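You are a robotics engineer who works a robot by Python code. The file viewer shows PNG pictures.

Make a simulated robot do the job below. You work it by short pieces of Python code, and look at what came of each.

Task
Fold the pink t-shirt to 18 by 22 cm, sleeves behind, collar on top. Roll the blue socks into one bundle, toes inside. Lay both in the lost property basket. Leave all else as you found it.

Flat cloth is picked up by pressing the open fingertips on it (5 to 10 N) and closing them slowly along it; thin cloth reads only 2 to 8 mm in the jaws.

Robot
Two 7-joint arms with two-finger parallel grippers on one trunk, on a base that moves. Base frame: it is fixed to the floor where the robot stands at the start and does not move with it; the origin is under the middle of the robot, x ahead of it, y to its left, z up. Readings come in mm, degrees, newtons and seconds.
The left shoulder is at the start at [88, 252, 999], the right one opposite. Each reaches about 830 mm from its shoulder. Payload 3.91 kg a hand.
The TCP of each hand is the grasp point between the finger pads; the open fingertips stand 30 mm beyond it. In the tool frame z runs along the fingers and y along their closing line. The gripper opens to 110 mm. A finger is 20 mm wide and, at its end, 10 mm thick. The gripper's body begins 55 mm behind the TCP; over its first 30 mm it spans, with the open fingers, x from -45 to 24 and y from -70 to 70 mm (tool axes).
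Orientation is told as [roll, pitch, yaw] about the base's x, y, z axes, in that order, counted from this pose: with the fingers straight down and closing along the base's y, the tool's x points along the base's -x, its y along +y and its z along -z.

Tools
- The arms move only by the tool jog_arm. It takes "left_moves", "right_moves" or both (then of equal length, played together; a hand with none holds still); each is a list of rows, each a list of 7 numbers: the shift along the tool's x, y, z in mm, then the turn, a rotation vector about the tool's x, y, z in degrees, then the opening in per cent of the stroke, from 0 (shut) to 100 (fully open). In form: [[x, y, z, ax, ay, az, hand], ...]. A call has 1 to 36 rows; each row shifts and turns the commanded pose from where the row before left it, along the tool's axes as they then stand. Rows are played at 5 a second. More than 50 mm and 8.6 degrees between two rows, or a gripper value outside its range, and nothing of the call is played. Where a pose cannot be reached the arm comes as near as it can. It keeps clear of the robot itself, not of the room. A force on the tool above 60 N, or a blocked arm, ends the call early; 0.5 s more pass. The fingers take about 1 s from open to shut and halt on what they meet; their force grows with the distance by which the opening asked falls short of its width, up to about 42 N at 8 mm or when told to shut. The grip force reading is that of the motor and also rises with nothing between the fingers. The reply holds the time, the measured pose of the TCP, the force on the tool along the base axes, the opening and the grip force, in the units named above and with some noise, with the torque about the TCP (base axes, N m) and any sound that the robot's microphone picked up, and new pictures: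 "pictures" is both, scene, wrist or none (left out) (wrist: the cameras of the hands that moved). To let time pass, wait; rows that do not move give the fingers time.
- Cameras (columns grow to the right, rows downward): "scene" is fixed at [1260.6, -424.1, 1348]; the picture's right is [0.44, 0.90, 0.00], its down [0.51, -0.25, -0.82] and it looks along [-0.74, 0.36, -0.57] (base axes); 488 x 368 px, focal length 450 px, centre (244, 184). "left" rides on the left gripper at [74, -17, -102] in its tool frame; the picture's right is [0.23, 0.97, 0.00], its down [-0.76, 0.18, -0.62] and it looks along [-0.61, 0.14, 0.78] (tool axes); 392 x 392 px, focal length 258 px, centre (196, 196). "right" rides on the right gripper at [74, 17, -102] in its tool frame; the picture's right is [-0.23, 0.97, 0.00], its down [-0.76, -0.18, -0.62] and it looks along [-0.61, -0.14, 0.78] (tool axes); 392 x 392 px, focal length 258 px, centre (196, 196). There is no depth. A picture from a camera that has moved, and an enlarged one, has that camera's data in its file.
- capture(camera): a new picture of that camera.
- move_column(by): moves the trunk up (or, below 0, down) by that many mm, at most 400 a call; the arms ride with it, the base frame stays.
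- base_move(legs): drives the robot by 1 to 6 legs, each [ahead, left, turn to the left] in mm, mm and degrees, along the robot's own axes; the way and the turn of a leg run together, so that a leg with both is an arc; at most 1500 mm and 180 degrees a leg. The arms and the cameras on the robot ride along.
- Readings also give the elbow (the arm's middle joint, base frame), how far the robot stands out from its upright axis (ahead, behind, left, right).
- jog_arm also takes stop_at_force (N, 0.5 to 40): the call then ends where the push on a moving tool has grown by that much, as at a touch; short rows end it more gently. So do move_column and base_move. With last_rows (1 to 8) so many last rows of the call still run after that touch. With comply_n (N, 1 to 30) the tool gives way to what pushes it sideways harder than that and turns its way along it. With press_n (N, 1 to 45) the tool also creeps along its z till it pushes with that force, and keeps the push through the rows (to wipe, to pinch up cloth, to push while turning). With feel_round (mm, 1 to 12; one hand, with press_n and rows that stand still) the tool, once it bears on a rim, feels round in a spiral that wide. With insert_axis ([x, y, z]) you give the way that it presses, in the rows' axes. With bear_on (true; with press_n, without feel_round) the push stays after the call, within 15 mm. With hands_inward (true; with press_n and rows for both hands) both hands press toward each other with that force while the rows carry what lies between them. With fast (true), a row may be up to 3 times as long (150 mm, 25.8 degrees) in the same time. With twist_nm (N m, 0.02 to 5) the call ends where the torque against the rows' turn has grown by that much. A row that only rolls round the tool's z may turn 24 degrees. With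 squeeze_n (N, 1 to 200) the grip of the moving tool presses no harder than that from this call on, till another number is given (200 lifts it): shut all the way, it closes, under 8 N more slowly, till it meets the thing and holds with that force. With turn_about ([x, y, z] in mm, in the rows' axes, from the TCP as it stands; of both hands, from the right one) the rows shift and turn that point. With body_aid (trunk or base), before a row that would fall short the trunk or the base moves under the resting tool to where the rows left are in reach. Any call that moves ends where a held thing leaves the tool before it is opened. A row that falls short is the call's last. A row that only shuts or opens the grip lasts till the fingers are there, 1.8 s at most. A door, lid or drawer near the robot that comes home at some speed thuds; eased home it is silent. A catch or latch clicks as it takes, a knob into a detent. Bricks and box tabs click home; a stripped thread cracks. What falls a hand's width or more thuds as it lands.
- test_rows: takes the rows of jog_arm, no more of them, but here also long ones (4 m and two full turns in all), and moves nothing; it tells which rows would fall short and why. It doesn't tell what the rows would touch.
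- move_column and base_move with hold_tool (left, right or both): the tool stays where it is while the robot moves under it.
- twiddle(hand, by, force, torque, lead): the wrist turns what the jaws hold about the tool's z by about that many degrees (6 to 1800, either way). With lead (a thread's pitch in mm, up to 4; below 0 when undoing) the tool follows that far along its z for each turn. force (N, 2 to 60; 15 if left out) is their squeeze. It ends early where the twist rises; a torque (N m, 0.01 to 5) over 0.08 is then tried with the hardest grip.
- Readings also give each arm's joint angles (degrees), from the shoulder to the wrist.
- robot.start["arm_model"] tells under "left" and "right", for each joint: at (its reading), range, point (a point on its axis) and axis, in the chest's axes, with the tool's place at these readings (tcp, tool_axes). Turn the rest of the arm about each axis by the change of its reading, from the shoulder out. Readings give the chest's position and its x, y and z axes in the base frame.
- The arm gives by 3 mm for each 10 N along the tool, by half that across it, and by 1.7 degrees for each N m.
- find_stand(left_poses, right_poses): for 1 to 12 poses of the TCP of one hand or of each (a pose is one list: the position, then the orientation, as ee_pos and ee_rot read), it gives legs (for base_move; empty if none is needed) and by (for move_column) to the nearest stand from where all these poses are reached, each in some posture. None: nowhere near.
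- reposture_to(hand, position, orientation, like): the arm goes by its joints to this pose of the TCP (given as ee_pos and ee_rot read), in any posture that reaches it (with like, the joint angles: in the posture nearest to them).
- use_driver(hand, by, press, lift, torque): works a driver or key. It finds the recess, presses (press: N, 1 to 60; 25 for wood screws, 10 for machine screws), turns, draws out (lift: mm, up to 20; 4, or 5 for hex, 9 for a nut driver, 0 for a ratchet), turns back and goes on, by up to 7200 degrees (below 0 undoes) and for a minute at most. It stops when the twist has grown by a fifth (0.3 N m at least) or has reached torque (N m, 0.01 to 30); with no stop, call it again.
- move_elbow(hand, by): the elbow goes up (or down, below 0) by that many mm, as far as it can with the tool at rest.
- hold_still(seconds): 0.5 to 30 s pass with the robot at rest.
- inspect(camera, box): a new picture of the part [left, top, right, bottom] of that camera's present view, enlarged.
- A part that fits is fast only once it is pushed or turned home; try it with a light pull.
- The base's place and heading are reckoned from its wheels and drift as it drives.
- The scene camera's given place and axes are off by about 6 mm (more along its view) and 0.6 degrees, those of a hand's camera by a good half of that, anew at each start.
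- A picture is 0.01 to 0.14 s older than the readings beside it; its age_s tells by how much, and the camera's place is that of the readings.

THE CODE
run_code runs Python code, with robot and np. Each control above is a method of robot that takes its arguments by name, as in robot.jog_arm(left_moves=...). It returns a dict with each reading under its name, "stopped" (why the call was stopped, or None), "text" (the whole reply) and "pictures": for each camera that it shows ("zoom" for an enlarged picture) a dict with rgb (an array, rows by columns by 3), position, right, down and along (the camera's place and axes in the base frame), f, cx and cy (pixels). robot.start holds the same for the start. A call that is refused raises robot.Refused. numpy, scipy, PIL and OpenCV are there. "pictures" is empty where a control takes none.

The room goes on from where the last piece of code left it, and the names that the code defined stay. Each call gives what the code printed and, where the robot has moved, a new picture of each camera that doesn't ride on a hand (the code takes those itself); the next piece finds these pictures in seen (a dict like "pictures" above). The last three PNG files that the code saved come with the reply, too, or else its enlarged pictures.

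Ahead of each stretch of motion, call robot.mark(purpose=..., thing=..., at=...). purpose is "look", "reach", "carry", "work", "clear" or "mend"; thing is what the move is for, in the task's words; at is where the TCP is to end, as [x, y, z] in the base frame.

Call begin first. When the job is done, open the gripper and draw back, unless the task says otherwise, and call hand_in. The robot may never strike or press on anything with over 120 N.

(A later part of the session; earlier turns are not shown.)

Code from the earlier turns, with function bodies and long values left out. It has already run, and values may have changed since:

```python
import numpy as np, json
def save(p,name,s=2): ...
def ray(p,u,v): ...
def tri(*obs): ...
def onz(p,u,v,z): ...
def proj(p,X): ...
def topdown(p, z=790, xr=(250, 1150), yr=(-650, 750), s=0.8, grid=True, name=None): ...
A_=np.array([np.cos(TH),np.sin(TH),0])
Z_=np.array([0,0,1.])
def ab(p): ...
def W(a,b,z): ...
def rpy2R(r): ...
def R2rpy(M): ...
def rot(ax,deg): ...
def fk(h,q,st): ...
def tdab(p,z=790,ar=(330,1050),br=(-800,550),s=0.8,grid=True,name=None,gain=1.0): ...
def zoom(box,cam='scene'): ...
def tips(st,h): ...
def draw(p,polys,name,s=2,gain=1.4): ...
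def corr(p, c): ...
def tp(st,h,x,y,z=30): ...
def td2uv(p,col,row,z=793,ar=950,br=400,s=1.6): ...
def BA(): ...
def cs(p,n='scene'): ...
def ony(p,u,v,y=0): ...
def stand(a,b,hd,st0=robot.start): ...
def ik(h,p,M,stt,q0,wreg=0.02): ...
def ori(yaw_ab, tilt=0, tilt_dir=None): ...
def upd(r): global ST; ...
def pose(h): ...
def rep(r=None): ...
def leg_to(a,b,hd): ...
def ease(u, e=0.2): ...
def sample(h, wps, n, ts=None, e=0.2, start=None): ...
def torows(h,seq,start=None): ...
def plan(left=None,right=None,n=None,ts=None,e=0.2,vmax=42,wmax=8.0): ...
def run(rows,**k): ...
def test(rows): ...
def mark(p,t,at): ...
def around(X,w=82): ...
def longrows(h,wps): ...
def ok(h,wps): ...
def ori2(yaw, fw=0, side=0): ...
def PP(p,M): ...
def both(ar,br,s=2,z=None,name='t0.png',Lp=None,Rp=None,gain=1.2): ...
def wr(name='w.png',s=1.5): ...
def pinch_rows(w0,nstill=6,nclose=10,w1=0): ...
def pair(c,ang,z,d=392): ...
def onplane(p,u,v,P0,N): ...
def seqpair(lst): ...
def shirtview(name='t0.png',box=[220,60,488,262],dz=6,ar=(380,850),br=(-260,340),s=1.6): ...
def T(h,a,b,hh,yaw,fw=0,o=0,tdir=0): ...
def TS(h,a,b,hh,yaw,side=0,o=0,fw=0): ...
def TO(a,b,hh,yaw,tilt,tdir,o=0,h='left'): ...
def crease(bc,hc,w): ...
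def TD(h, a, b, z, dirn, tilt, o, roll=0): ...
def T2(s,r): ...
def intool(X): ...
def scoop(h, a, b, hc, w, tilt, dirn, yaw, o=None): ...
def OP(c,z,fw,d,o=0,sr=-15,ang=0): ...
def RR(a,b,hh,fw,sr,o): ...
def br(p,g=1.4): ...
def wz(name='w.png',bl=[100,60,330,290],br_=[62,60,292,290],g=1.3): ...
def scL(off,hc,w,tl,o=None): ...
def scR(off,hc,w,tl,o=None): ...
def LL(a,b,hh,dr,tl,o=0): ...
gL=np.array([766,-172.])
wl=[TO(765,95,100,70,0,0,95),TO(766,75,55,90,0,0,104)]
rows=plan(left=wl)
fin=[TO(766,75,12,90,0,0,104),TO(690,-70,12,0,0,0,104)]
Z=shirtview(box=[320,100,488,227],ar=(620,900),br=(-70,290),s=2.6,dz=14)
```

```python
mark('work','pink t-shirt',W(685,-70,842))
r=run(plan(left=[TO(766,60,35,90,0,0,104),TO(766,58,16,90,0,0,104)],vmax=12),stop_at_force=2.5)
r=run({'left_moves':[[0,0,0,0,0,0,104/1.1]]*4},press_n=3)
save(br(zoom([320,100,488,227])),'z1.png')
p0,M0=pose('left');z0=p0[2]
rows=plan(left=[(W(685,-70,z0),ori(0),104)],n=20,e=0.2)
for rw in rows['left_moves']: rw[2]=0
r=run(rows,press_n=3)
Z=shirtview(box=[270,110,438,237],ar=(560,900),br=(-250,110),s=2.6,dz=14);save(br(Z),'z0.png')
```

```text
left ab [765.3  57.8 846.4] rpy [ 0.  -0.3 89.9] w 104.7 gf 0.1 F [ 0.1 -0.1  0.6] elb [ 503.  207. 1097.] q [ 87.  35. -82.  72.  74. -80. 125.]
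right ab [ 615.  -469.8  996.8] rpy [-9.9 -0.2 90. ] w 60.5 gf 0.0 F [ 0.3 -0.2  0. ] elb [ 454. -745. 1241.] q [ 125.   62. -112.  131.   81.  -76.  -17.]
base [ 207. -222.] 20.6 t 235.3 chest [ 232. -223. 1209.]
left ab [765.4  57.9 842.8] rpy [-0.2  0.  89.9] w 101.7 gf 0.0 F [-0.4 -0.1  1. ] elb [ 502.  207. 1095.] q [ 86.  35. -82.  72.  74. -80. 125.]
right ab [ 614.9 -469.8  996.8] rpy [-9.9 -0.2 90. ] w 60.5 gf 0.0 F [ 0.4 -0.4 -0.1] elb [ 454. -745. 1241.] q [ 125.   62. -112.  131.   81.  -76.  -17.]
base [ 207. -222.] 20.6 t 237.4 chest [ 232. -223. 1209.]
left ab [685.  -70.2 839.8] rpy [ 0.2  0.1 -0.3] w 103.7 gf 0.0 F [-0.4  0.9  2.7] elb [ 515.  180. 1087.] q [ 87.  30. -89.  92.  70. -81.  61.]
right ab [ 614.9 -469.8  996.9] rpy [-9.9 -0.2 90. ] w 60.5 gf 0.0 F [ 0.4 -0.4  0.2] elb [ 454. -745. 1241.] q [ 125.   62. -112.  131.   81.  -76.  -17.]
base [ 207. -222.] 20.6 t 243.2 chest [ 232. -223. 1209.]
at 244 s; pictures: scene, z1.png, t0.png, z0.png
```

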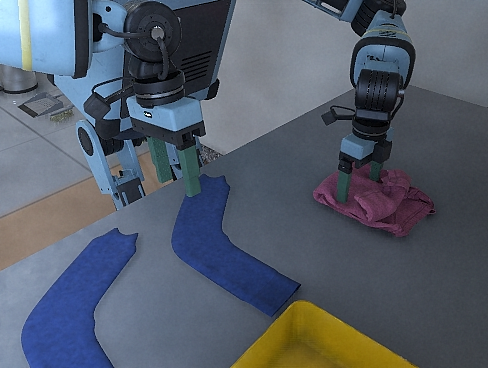

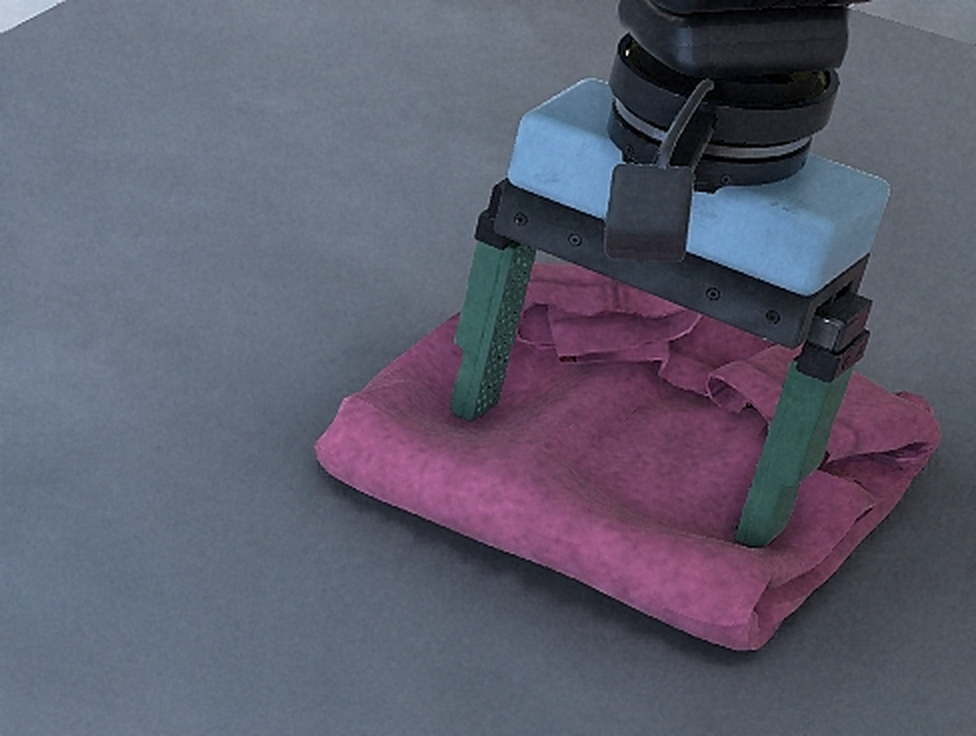

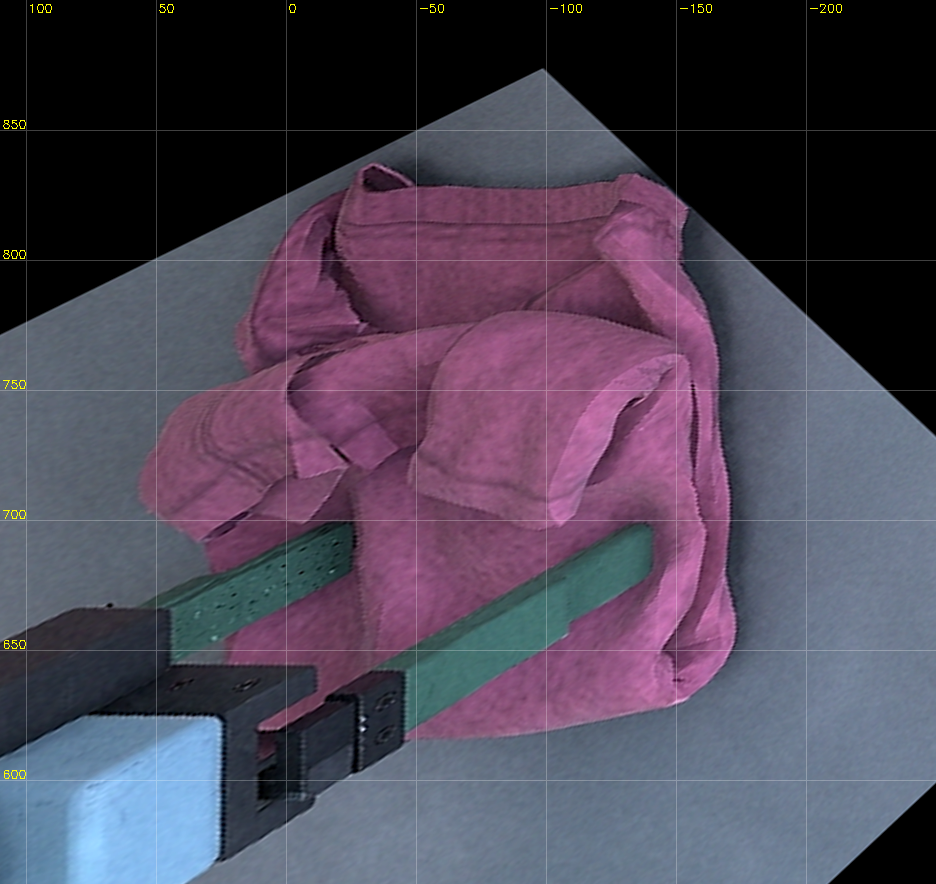

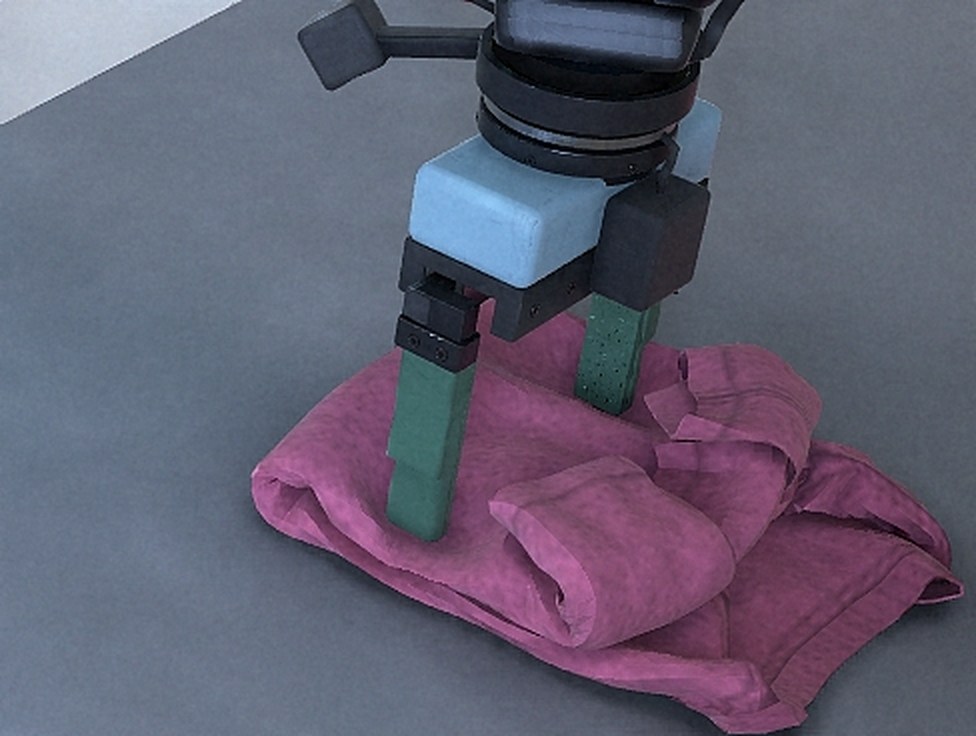

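```python
def CG(h,a,b,hc,w,tilt,lean,o=None,dirn=0):
    # crease grip: lower/near finger's inner corner at (a,b,hc), fingers forward by tilt, leaned inward about the closing line
    sg=1 if h=='left' else -1
    M=ori(dirn-90*sg,tilt,dirn)
    M=M@rot([0,1,0],-lean)
    d=rot([0,0,1],dirn)@A_;up=d*np.cos(np.radians(tilt))+Z_*np.sin(np.radians(tilt))
    z0=800 if h=='left' else 797
    return (W(a,b,z0+hc)+up*w/2-30*M[:,2],M,w if o is None else o)
print(ab(CG('left',625,-16,8,60,45,15)[1][:,2]).round(2),ab(CG('right',625,-140,8,60,45,15)[1][:,2]).round(2))
for lean in (0,10,20):
  wl=[TO(685,-60,80,0,0,0,90),CG('left',595,-16,40,60,45,lean),CG('left',628,-16,8,60,45,lean),CG('left',632,-16,8,4,45,lean),CG('left',640,-10,130,4,20,lean),CG('left',560,0,245,4,10,lean),CG('left',670,0,140,4,0,lean),CG('left',790,0,14,4,0,lean)]
  wr_=[RR(600,-350,150,20,5,60),CG('right',595,-140,40,60,45,lean),CG('right',628,-140,8,60,45,lean),CG('right',632,-140,8,4,45,lean),CG('right',640,-136,130,4,20,lean),CG('right',560,-130,245,4,10,lean),CG('right',670,-130,140,4,0,lean),CG('right',790,-130,14,4,0,lean)]
  print(lean,end=' ');test({'left_moves':torows('left',wl),'right_moves':torows('right',wr_)})
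```

```text
[ 0.68 -0.26 -0.68] [ 0.68  0.26 -0.68]
0 right hand would fall short: row 8 (row 8: the arm would meet the robot's body; short by 24.0 mm and 0.0 degrees; the last pose is in reach with the trunk moved by -50.0 mm; with body_aid the robot looks for a place from which the rows are in reach)
10 every row is in reach
20 every row is in reach
at 249 s; pictures: scene
```

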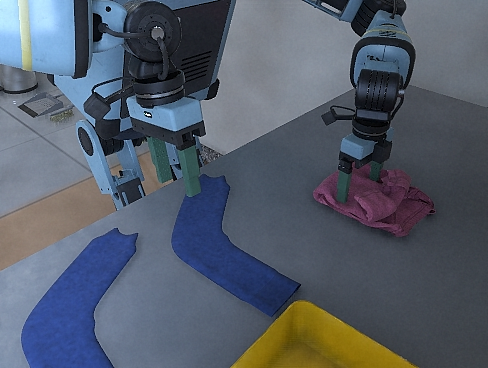

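```python
LEAN=15
wl=[TO(685,-70,65,0,0,0,100),TO(650,-30,95,-45,20,-10,75),CG('left',590,-14,32,60,45,LEAN)]
wr_=[RR(615,-430,160,12,3,60),RR(600,-300,110,28,10,60),CG('right',590,-142,32,60,45,LEAN)]
mark('reach','pink t-shirt',CG('left',628,-16,8,60,45,LEAN)[0])
rows=plan(left=wl,right=wr_,n=22,ts=[4,13,22],e=0.12);test(rows);r=run(rows)
wr();Z=shirtview(box=[270,110,488,274],ar=(560,900),br=(-250,110),s=2.6,dz=14);save(br(Z),'z0.png')
```

```text
every row is in reach
left ab [591.3  -6.6 872.7] rpy [  46.2  -10.9 -100.5] w 59.7 gf 0.0 F [-0.  -0.4 -0.1] elb [ 383.  319. 1116.] q [  83.   63. -108.  136.    0.  -54.    7.]
right ab [ 591.8 -150.3  869.1] rpy [-45.9 -10.2 100.5] w 60.5 gf 0.1 F [ 0.3 -0.1  0.6] elb [ 580. -464. 1101.] q [  94.    5. -116.  115.   17.  -85.   33.]
base [ 207. -222.] 20.6 t 254.8 chest [ 232. -223. 1209.]
at 255 s; pictures: scene, w.png, t0.png, z0.png
```

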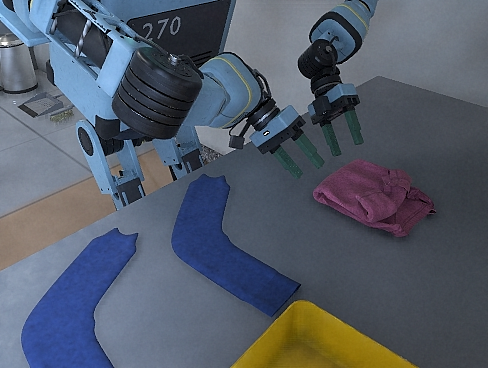

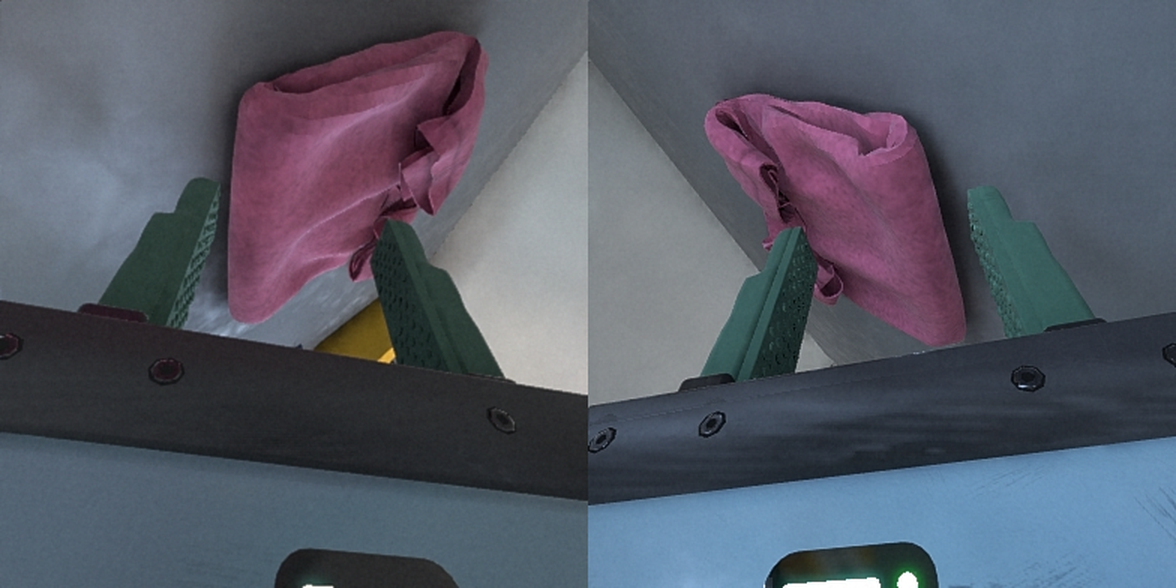

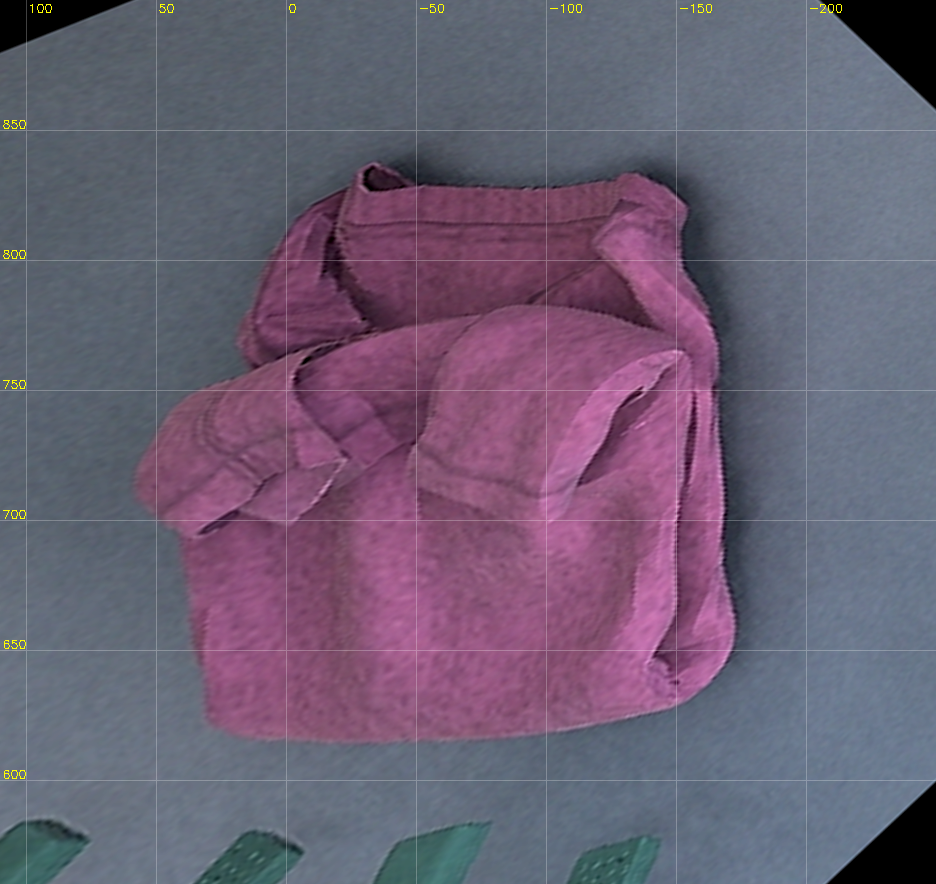

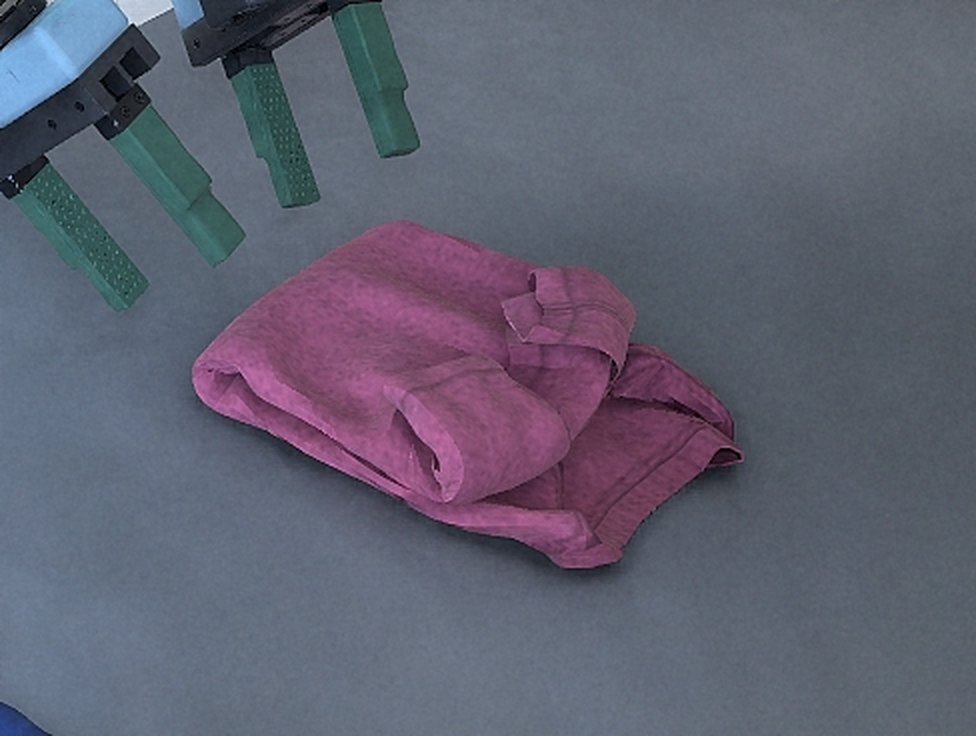

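```python
La=cs(robot.capture(camera='left')['pictures']['left'],'left');Ra=cs(robot.capture(camera='right')['pictures']['right'],'right');Za=cs(Z)
def t3(l=None,r=None,s=None):
    o=[]
    if l:o.append((La,l[0]/1.5,l[1]/1.5))
    if r:o.append((Ra,(r[0]-588)/1.5,r[1]/1.5))
    if s:o.append((Za,s[0]/2,s[1]/2))
    x,e=tri(*o);return ab(x).round(),e
print('left corner',t3((256,88),(955,342),(402,226)))
print('right corner',t3((245,322),(903,120),(197,375)))
print(ab(La['position']),ab(Ra['position']))
for p,pts in((La,[(238,110),(232,160),(228,230),(229,290)]),(Ra,[(918-588,140),(938-588,200),(955-588,270),(965-588,320)])):
    for u,v in pts: print([ab(onz(p,u/1.5,v/1.5,z)).round() for z in (800,815)])
tdab(La,z=812,ar=(590,860),br=(-200,60),s=2,name='t0.png',gain=1.3);tdab(Ra,z=812,ar=(590,860),br=(-200,60),s=2,name='t1.png',gain=1.3)
```

```text
left corner (array([625.,  19., 809.]), [1.8, 1.8, 3.0])
right corner (array([ 639., -159.,  810.]), [5.8, 5.2, 1.7])
[526.43107019  88.74188306 914.14248341] [ 524.93549596 -246.75634027  914.3174343 ]
[array([624.,   4., 800.]), array([611.,  15., 815.])]
[array([624., -19., 800.]), array([611.,  -5., 815.])]
[array([627., -65., 800.]), array([614., -45., 815.])]
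[array([ 635., -127.,  800.]), array([621., -99., 815.])]
[array([ 635., -147.,  800.]), array([ 620., -160.,  815.])]
[array([ 628., -115.,  800.]), array([ 615., -132.,  815.])]
[array([622., -63., 800.]), array([610., -87., 815.])]
[array([619.,  -9., 800.]), array([606., -40., 815.])]
at 255 s; pictures: t0.png, t1.png
```

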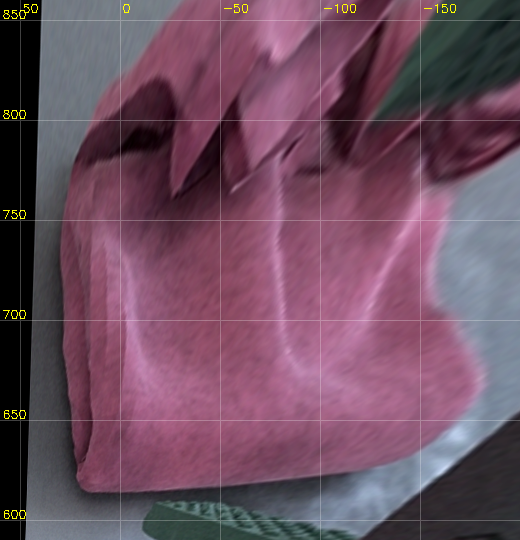

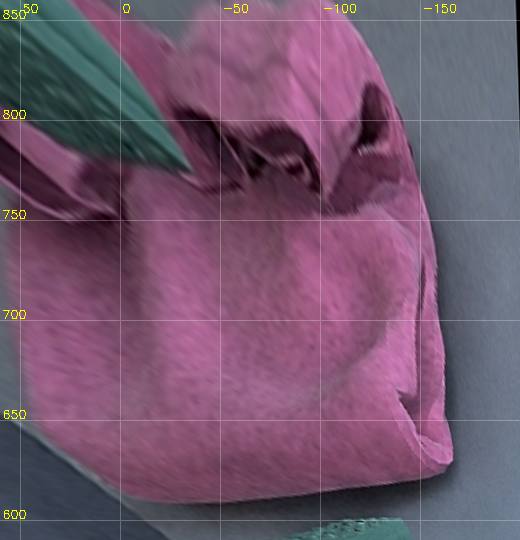

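```python
rep()
pl=robot.capture(camera='left')['pictures']['left']
pr=robot.capture(camera='right')['pictures']['right']
ps=robot.capture(camera='scene')['pictures']['scene']
from PIL import Image
Image.fromarray(np.hstack([pl['rgb'],pr['rgb']])).resize((1568,784),Image.LANCZOS).save('w.png')
Image.fromarray(ps['rgb']).resize((976,736),Image.LANCZOS).save('s.png')
```

```text
left ab [591.3  -6.6 872.7] rpy [  46.2  -10.9 -100.5] w 59.7 gf 0.0 F [-0.  -0.4 -0.1] elb [ 383.  319. 1116.] q [  83.   63. -108.  136.    0.  -54.    7.]
right ab [ 591.8 -150.3  869.1] rpy [-45.9 -10.2 100.5] w 60.5 gf 0.1 F [ 0.3 -0.1  0.6] elb [ 580. -464. 1101.] q [  94.    5. -116.  115.   17.  -85.   33.]
base [ 207. -222.] 20.6 t 254.8 chest [ 232. -223. 1209.]
at 255 s; pictures: w.png, s.png
```

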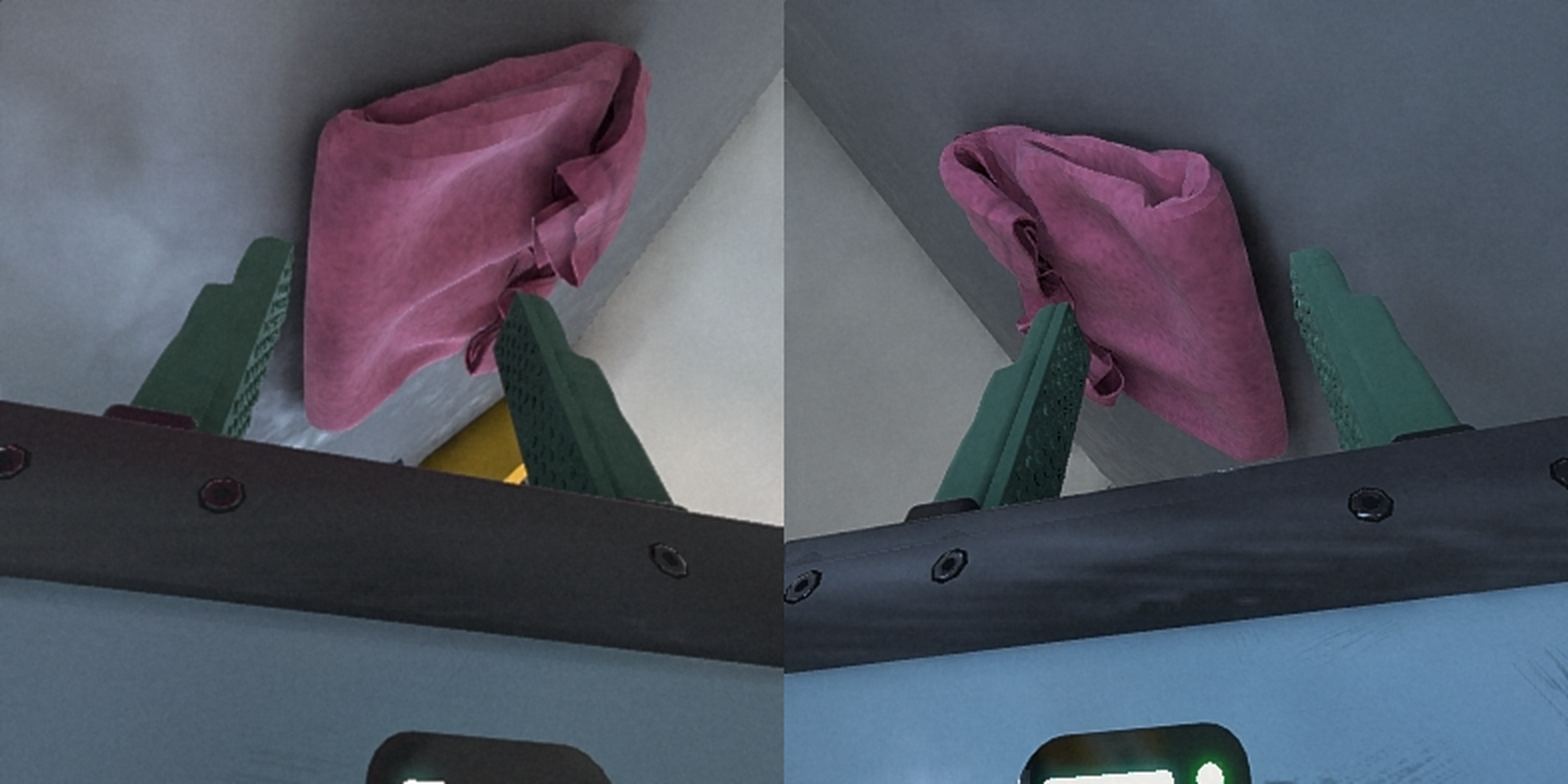

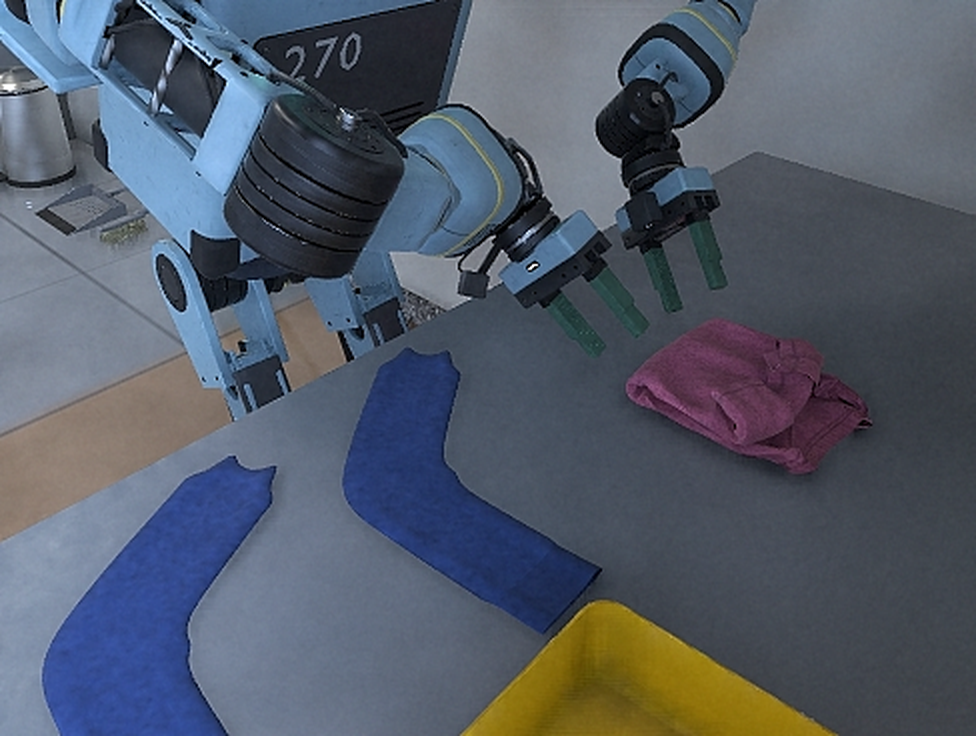

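```python
gl=(625,-5);gr=(635,-139)
L=[CG('left',608,-8,10,60,45,15),CG('left',*gl,8,60,45,15)]
R=[CG('right',615,-140,10,60,45,15),CG('right',*gr,8,60,45,15)]
rows=plan(left=L,right=R,n=6)
test(rows)
mark('reach','pink t-shirt',L[-1][0])
r=run(rows,stop_at_force=12)
wz()
```

```text
every row is in reach
left ab [625.5   2.8 849.5] rpy [  46.   -10.3 -100.4] w 59.7 gf 0.1 F [-0.2 -0.6 -0.5] elb [ 397.  310. 1114.] q [  84.   60. -109.  127.    2.  -49.    7.]
right ab [ 635.1 -146.4  846.8] rpy [-46.3 -10.4 100.6] w 60.5 gf 0.0 F [0.2 0.2 0.3] elb [ 580. -468. 1100.] q [  93.    6. -117.  106.   16.  -76.   31.]
base [ 207. -222.] 20.6 t 257.4 chest [ 232. -223. 1210.]
at 257 s; pictures: scene, w.png
```

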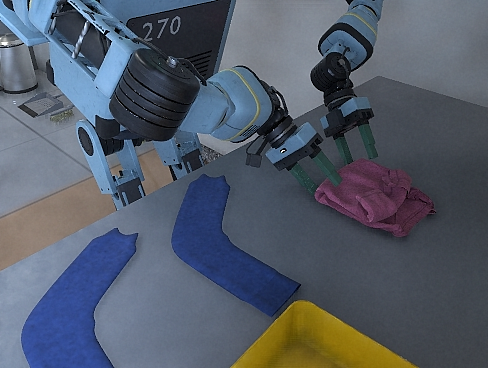

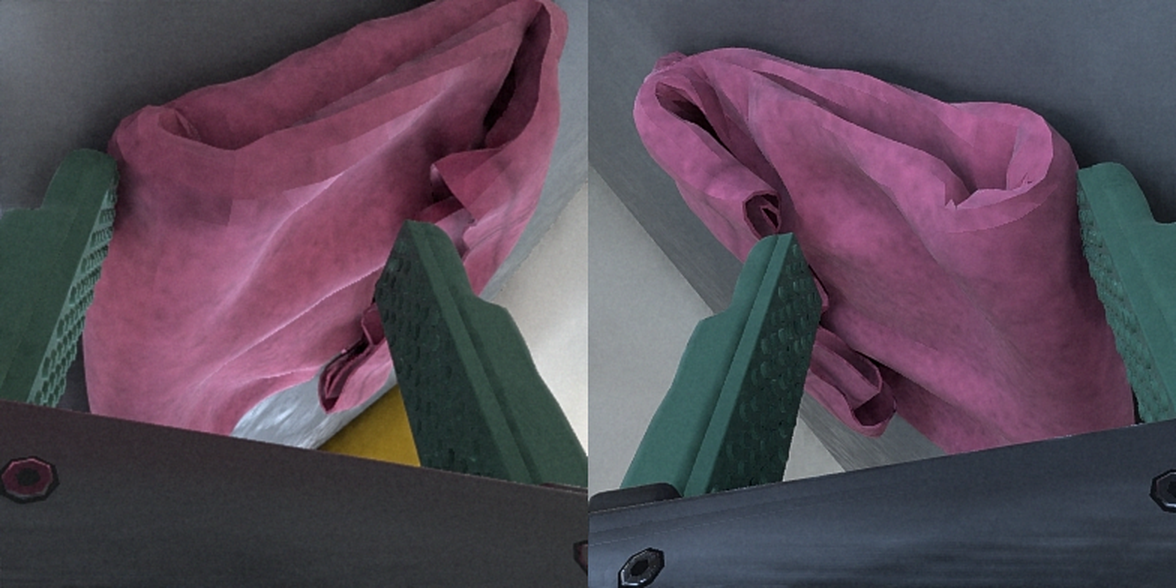

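```python
ws=[53,46,39,32,25,18,12,6,2]
Ls=[CG('left',gl[0]+min(3,i+1),gl[1],8,w,45,15) for i,w in enumerate(ws)]
Rs=[CG('right',gr[0]+min(3,i+1),gr[1],8,w,45,15) for i,w in enumerate(ws)]
Ls+= [CG('left',gl[0]+3,gl[1],8,4,45,15,o=0)]*2
Rs+= [CG('right',gr[0]+3,gr[1],8,4,45,15,o=0)]*2
rows={'left_moves':torows('left',Ls),'right_moves':torows('right',Rs)}
mark('reach','pink t-shirt',Ls[-1][0])
r=run(rows)
wz()
```

```text
left ab [608.7   3.  830.6] rpy [  46.1  -10.6 -101.2] w 8.0 gf 15.0 F [ 0.9 -0.1  3.7] elb [ 387.  312. 1103.] q [  80.   60. -109.  126.   -4.  -48.    9.]
right ab [ 619.8 -146.4  828.1] rpy [-46.6 -10.8 101. ] w 8.3 gf 8.7 F [3.3 0.3 6.3] elb [ 573. -466. 1083.] q [  90.    5. -118.  106.   13.  -77.   32.]
base [ 207. -222.] 20.6 t 259.8 chest [ 232. -223. 1210.]
at 261 s; pictures: scene, w.png
```

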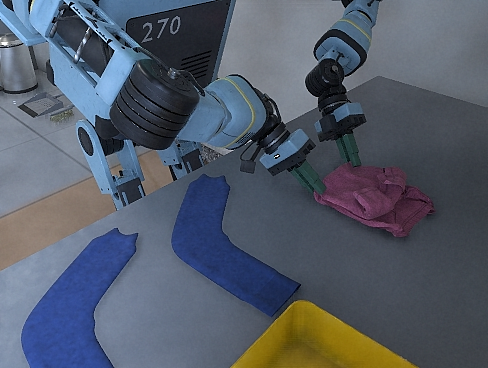

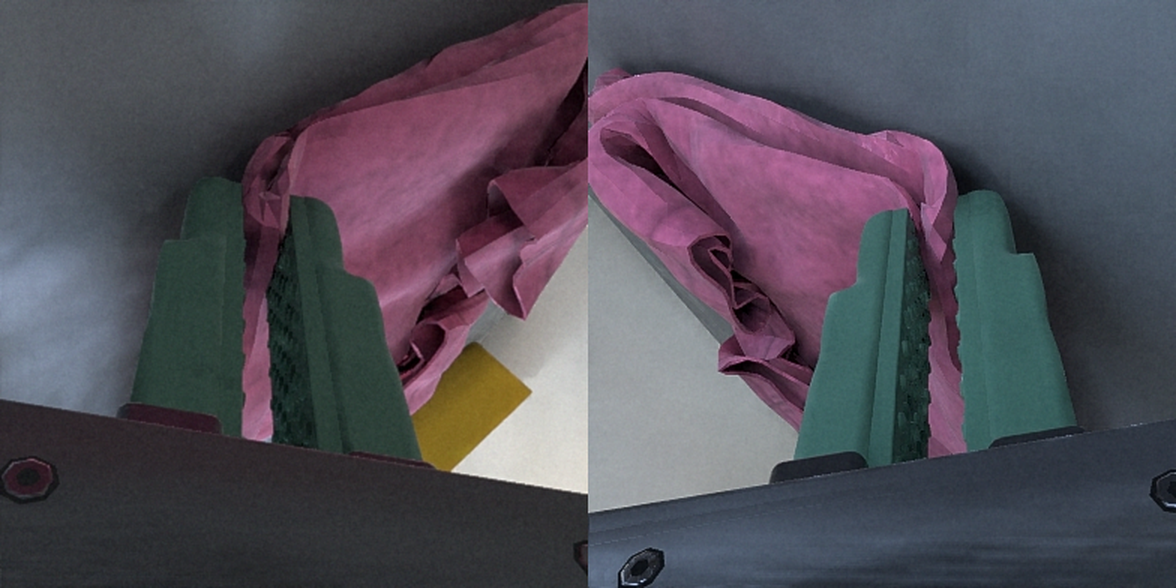

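```python
def pair(a,h,t,bl=-2,br_=-141,da=0,lean=15,o=0):
    return CG('left',a-da/2,bl,h,8,t,lean,o=o),CG('right',a+da/2,br_,h,8,t,lean,o=o)
P=[pair(638,45,42,-4,-140,9),pair(632,130,24,-3,-141,5),pair(590,210,14,-2,-141,2),pair(560,250,10,-2,-141,0)]
L=[p[0] for p in P];R=[p[1] for p in P]
rows=plan(left=L,right=R,n=14)
t=test(rows)
if 'every row' in t['text']:
    mark('work','pink t-shirt',L[-1][0])
    r=run(rows)
    Z=zoom([250,40,450,240]);save(Z,'z.png',2) if False else Image.fromarray(np.clip(Z['rgb']*1.4,0,255).astype(np.uint8)).resize((900,900),Image.LANCZOS).save('z.png')
    wr()
```

```text
every row is in reach
left ab [ 560.2    5.4 1078.9] rpy [ 10.  -14.8 -92.6] w 7.5 gf 12.4 F [-0.1 -1.3 -0.3] elb [ 384.  326. 1252.] q [128.  66. -99. 136.  98. -73. -23.]
right ab [ 561.5 -148.5 1075.4] rpy [ -9.4 -14.7  92.5] w 7.8 gf 6.5 F [ 0.2  0.8 -0.5] elb [ 593. -499. 1237.] q [114.  12. -85. 116.  84. -81.  16.]
base [ 207. -222.] 20.6 t 264.4 chest [ 232. -223. 1210.]
at 266 s; pictures: scene, z.png, w.png
```

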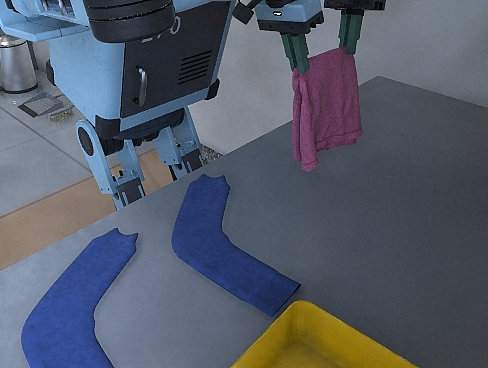

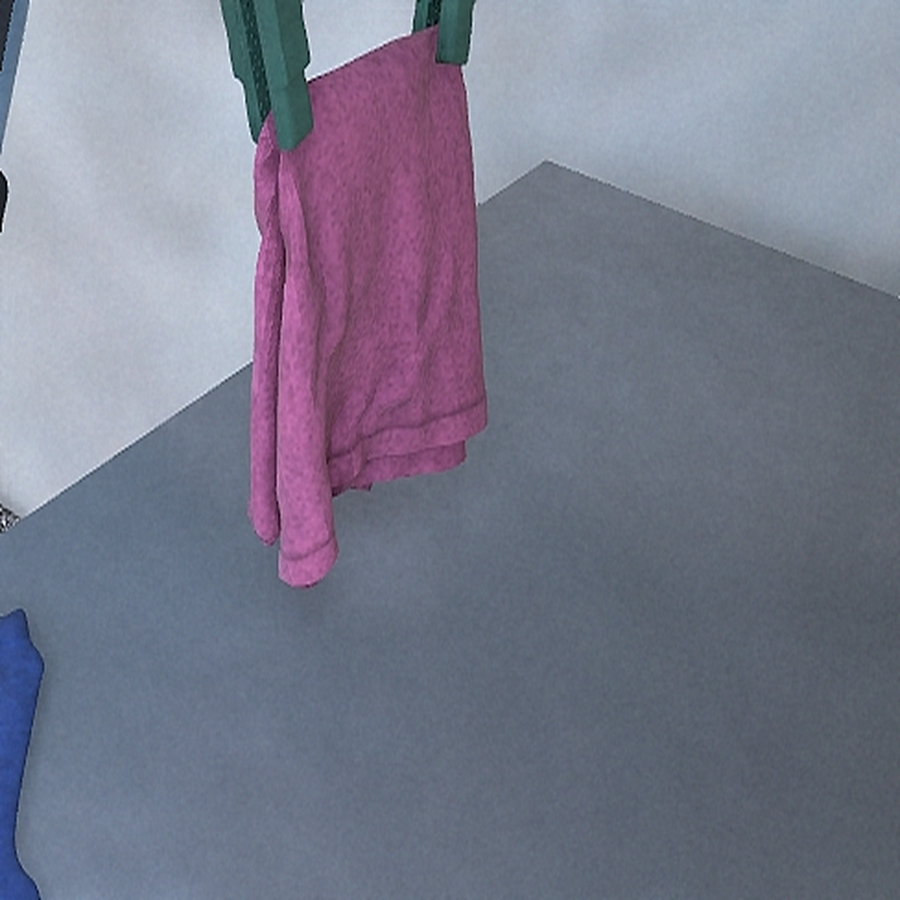

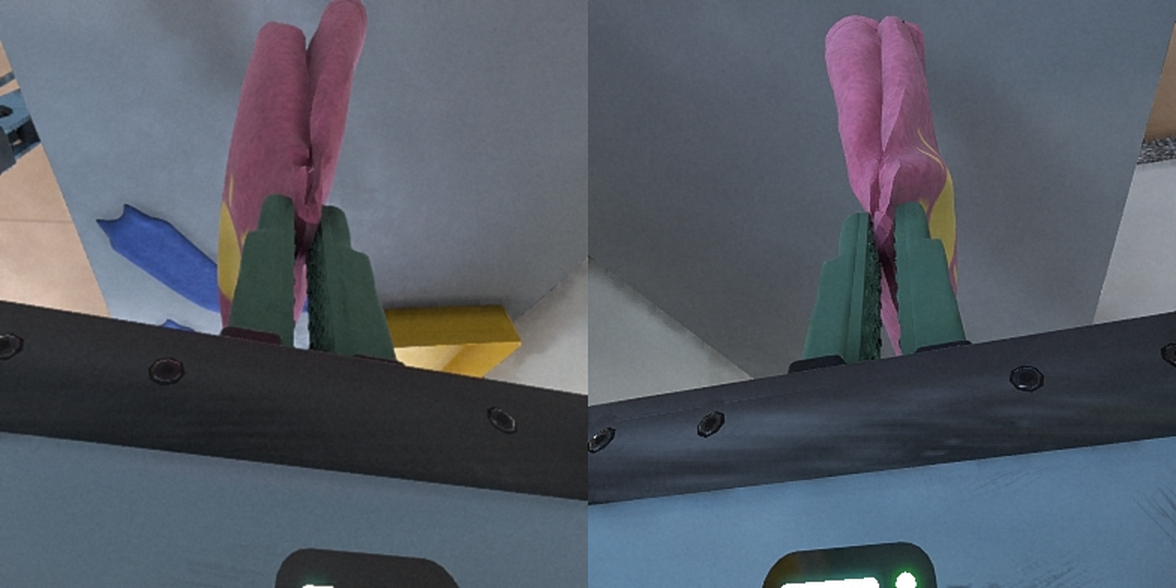

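```python
print(Z['rgb'].shape)
Zc=cs(Z);k=Z['rgb'].shape[0]/900
pl=cs(robot.capture(camera='left')['pictures']['left'],'left');pr=cs(robot.capture(camera='right')['pictures']['right'],'right')
def ona(p,u,v,a):
    o,d=ray(p,u,v);t=(a-o@A_)/(d@A_);return ab(o+t*d).round()
for nm,(u,v),a in [('hemR',(305,586),572),('hemL front',(486,430),578),('hemL inner',(465,465),565),('collarR',(265,543),548),('crease mid',(380,50),560),('tipR',(295,150),570),('tipL',(452,63),570),('x',(370,490),550)]:
    print(nm,ona(Zc,u*k,v*k,a))
X,e=tri((Zc,305*k,586*k),(pr,(850-588)/1.5,17/1.5));print(ab(X).round(),e)
X,e=tri((Zc,265*k,543*k),(pr,(905-588)/1.5,18/1.5));print(ab(X).round(),e)
X,e=tri((Zc,484*k,430*k),(pl,350/1.5,2/1.5));print(ab(X).round(),e)
```

```text
(368, 488, 3)
hemR [ 572. -178.  845.]
hemL front [578. -58. 884.]
hemL inner [565. -53. 858.]
collarR [ 548. -180.  858.]
crease mid [ 560. -142. 1081.]
tipR [ 570. -203. 1057.]
tipL [ 570. -106. 1070.]
x [ 550. -107.  858.]
[ 592. -172.  861.] [20.9, 20.9]
[ 558. -164.  863.] [19.0, 19.0]
[585.  -0. 865.] [39.1, 39.1]
at 266 s; pictures: none, as the robot has not moved
```

```python
kx=488/900;ky=368/900
for nm,(u,v),a in [('hemR',(305,586),572),('hemL front',(486,430),578),('hemL inner',(465,465),565),('collarR',(265,543),548),('crease mid',(380,50),560),('tipR',(295,150),570),('tipL',(452,63),570),('x',(370,490),550)]:
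    print(nm,ona(Zc,u*kx,v*ky,a))
X,e=tri((Zc,305*kx,586*ky),(pr,(850-588)/1.5,17/1.5));print(ab(X).round(),e)
X,e=tri((Zc,265*kx,543*ky),(pr,(905-588)/1.5,18/1.5));print(ab(X).round(),e)
X,e=tri((Zc,484*kx,430*ky),(pl,350/1.5,2/1.5));print(ab(X).round(),e)
Image.fromarray(np.clip(Z['rgb']*1.5,0,255).astype(np.uint8)).resize((1220,920),Image.LANCZOS).save('z.png')
```

```text
hemR [ 572. -101.  812.]
hemL front [578.  91. 830.]
hemL inner [565.  91. 803.]
collarR [ 548. -115.  831.]
crease mid [ 560.  -56. 1062.]
tipR [ 570. -142. 1041.]
tipL [ 570.    5. 1046.]
x [550.  -5. 819.]
[ 608. -151.  850.] [0.0, 0.0]
[ 571. -145.  854.] [0.1, 0.1]
[615.  23. 869.] [0.7, 0.7]
at 266 s; pictures: z.png
```

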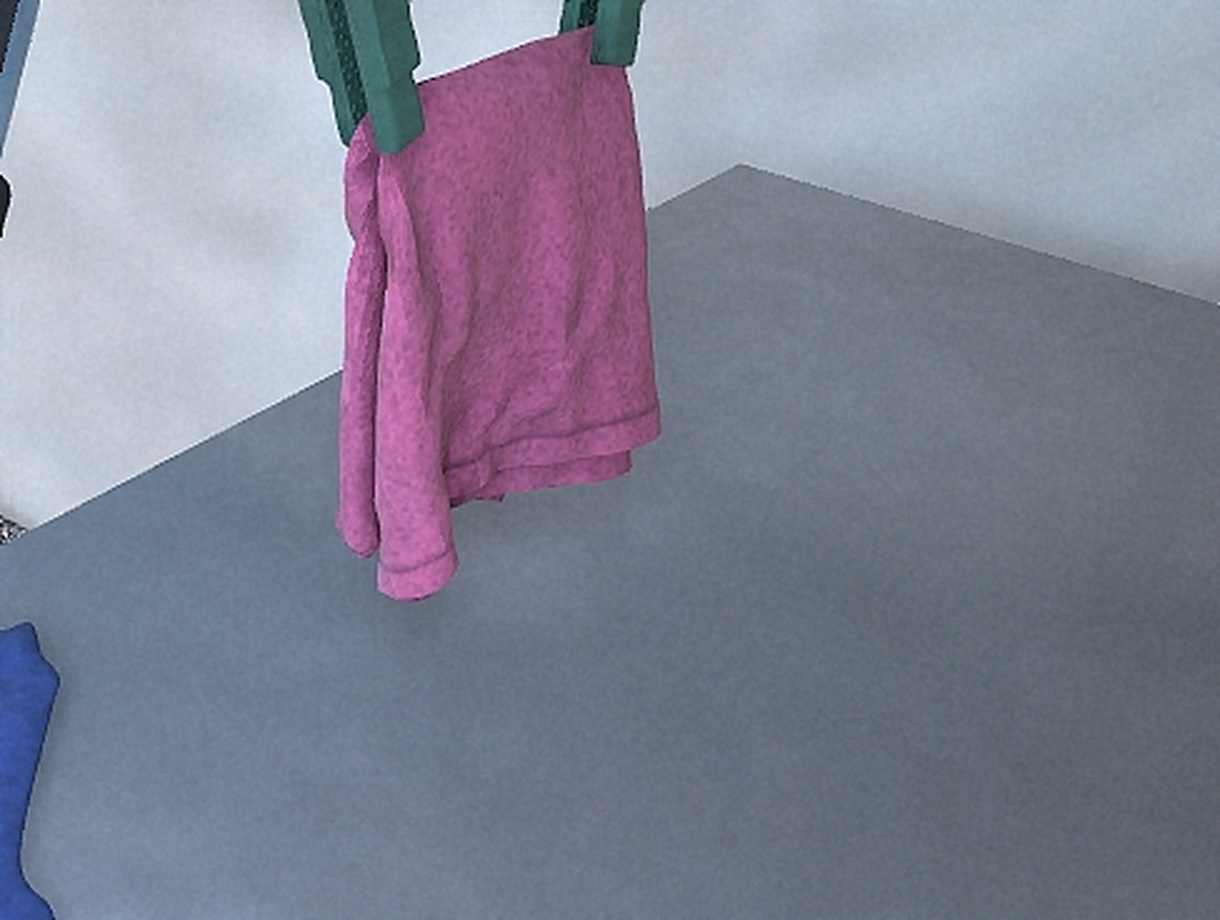

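```python
for tl in [(0,-8,-15,-20,-20),(0,-5,-8,-10,-10),(0,-3,-3,0,0)]:
    P=[pair(552,205,tl[0]),pair(610,178,tl[1]),pair(680,128,tl[2]),pair(740,62,tl[3]),pair(772,16,tl[4])]
    rows=plan(left=[p[0] for p in P],right=[p[1] for p in P],n=18)
    print(tl);t=test(rows)
```

```text
(0, -8, -15, -20, -20)
right hand would fall short: row 15, 16, 17 (row 15: the arm is stretched; short by 15.0 mm and 0.0 degrees; the last pose is in reach with the trunk moved by -100.0 mm; with body_aid the robot looks for a place from which the rows are in reach)
(0, -5, -8, -10, -10)
every row is in reach
(0, -3, -3, 0, 0)
every row is in reach
at 266 s; pictures: scene
```

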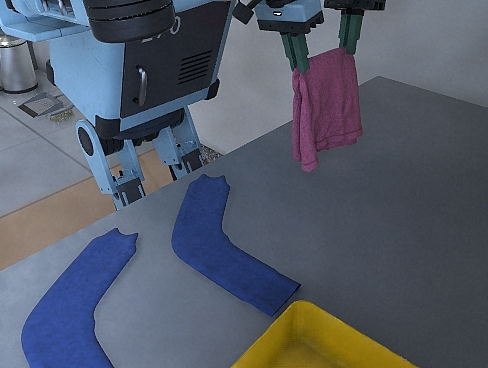

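```python
P=[pair(552,208,0),pair(600,182,-5),pair(665,145,-8)]
rows=plan(left=[p[0] for p in P],right=[p[1] for p in P],n=10)
mark('work','pink t-shirt',pair(772,16,-10)[0][0])
r=run(rows)
def zs(box,name='z.png',g=1.5,s=2.2,cam='scene'):
    Z=zoom(box,cam);im=np.clip(Z['rgb']*float(g),0,255).astype(np.uint8)
    Image.fromarray(im).resize((int(im.shape[1]*s),int(im.shape[0]*s)),Image.LANCZOS).save(name);return Z
Z=zs([270,70,460,215]);wr()
```

```text
left ab [673.   6. 973.] rpy [ -8.1 -14.9 -87.7] w 7.3 gf 12.2 F [-0.2 -0.6  0. ] elb [ 478.  263. 1216.] q [ 114.   47. -105.   99.  108.  -72.  -44.]
right ab [ 673.8 -148.7  970.5] rpy [  8.2 -14.8  87.9] w 7.8 gf 6.5 F [ 0.4 -0.   0.4] elb [ 593. -487. 1157.] q [101.  10. -88.  83.  93. -78. -15.]
base [ 207. -222.] 20.6 t 268.1 chest [ 232. -223. 1209.]
at 269 s; pictures: scene, z.png, w.png
```

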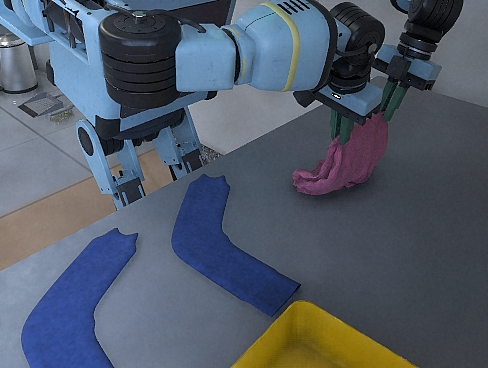

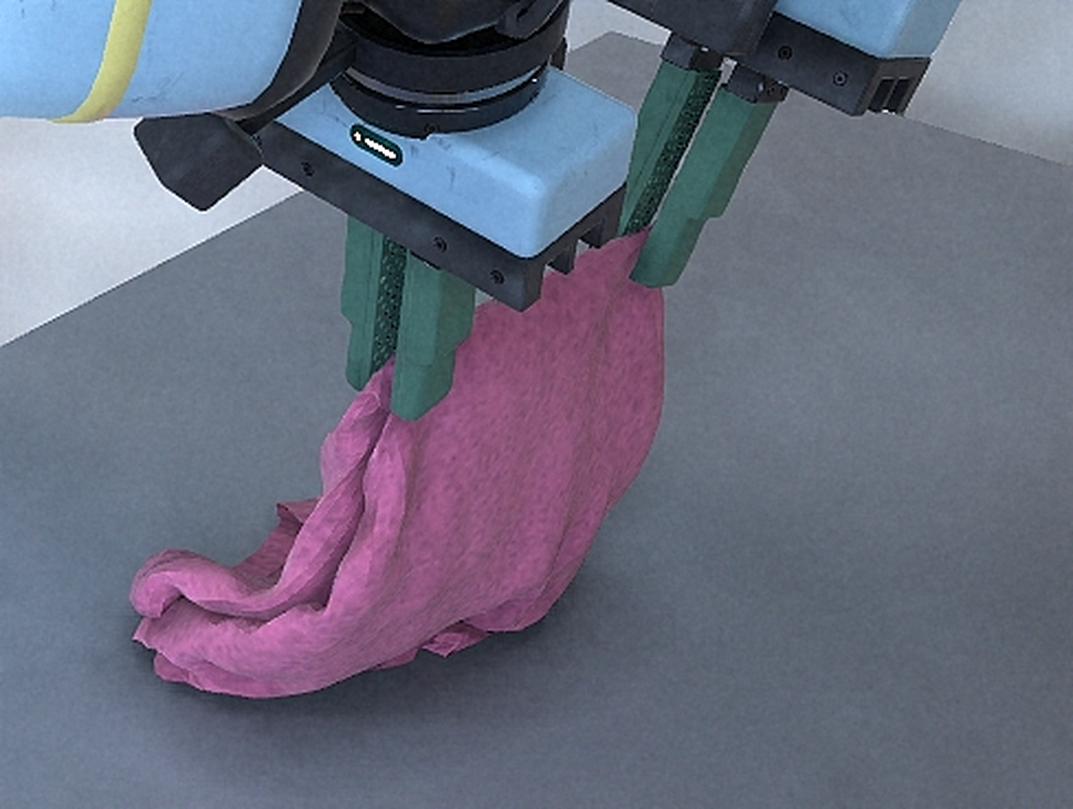

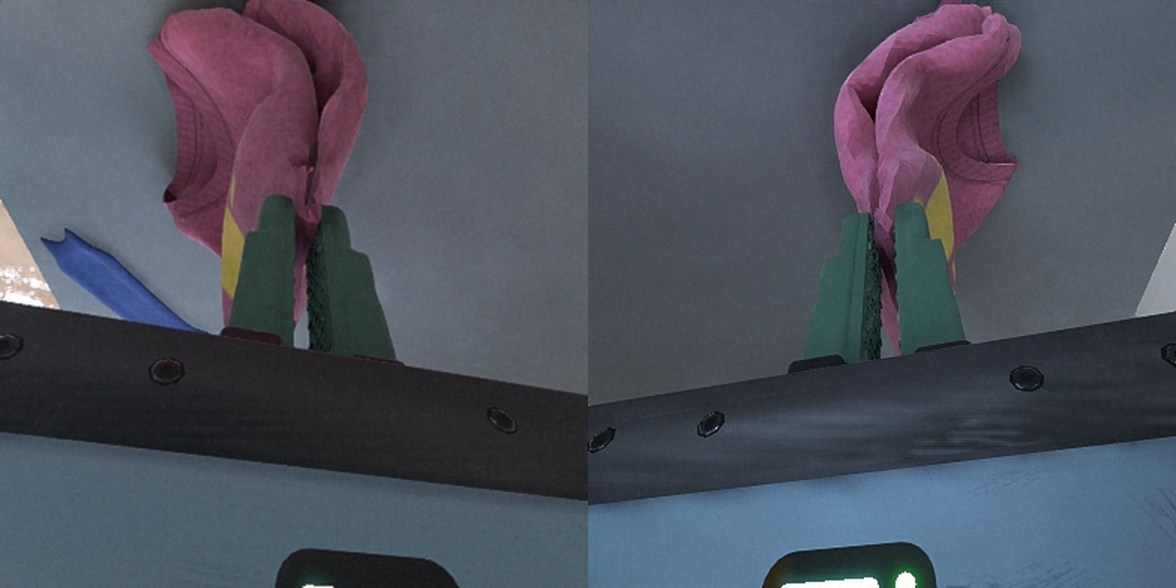

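```python
P=[pair(715,108,-9),pair(760,55,-10),pair(780,14,-10)]
rows=plan(left=[p[0] for p in P],right=[p[1] for p in P],n=9)
t=test(rows)
if 'every row' in t['text']:
    r=run(rows)
    Z=zs([290,110,488,260]);wr()
```

```text
right hand would fall short: row 8, 9 (row 8: the arm is stretched; short by 3.0 mm and 0.0 degrees; the last pose is in reach with the trunk moved by -150.0 mm; with body_aid the robot looks for a place from which the rows are in reach)
at 269 s; pictures: scene
```

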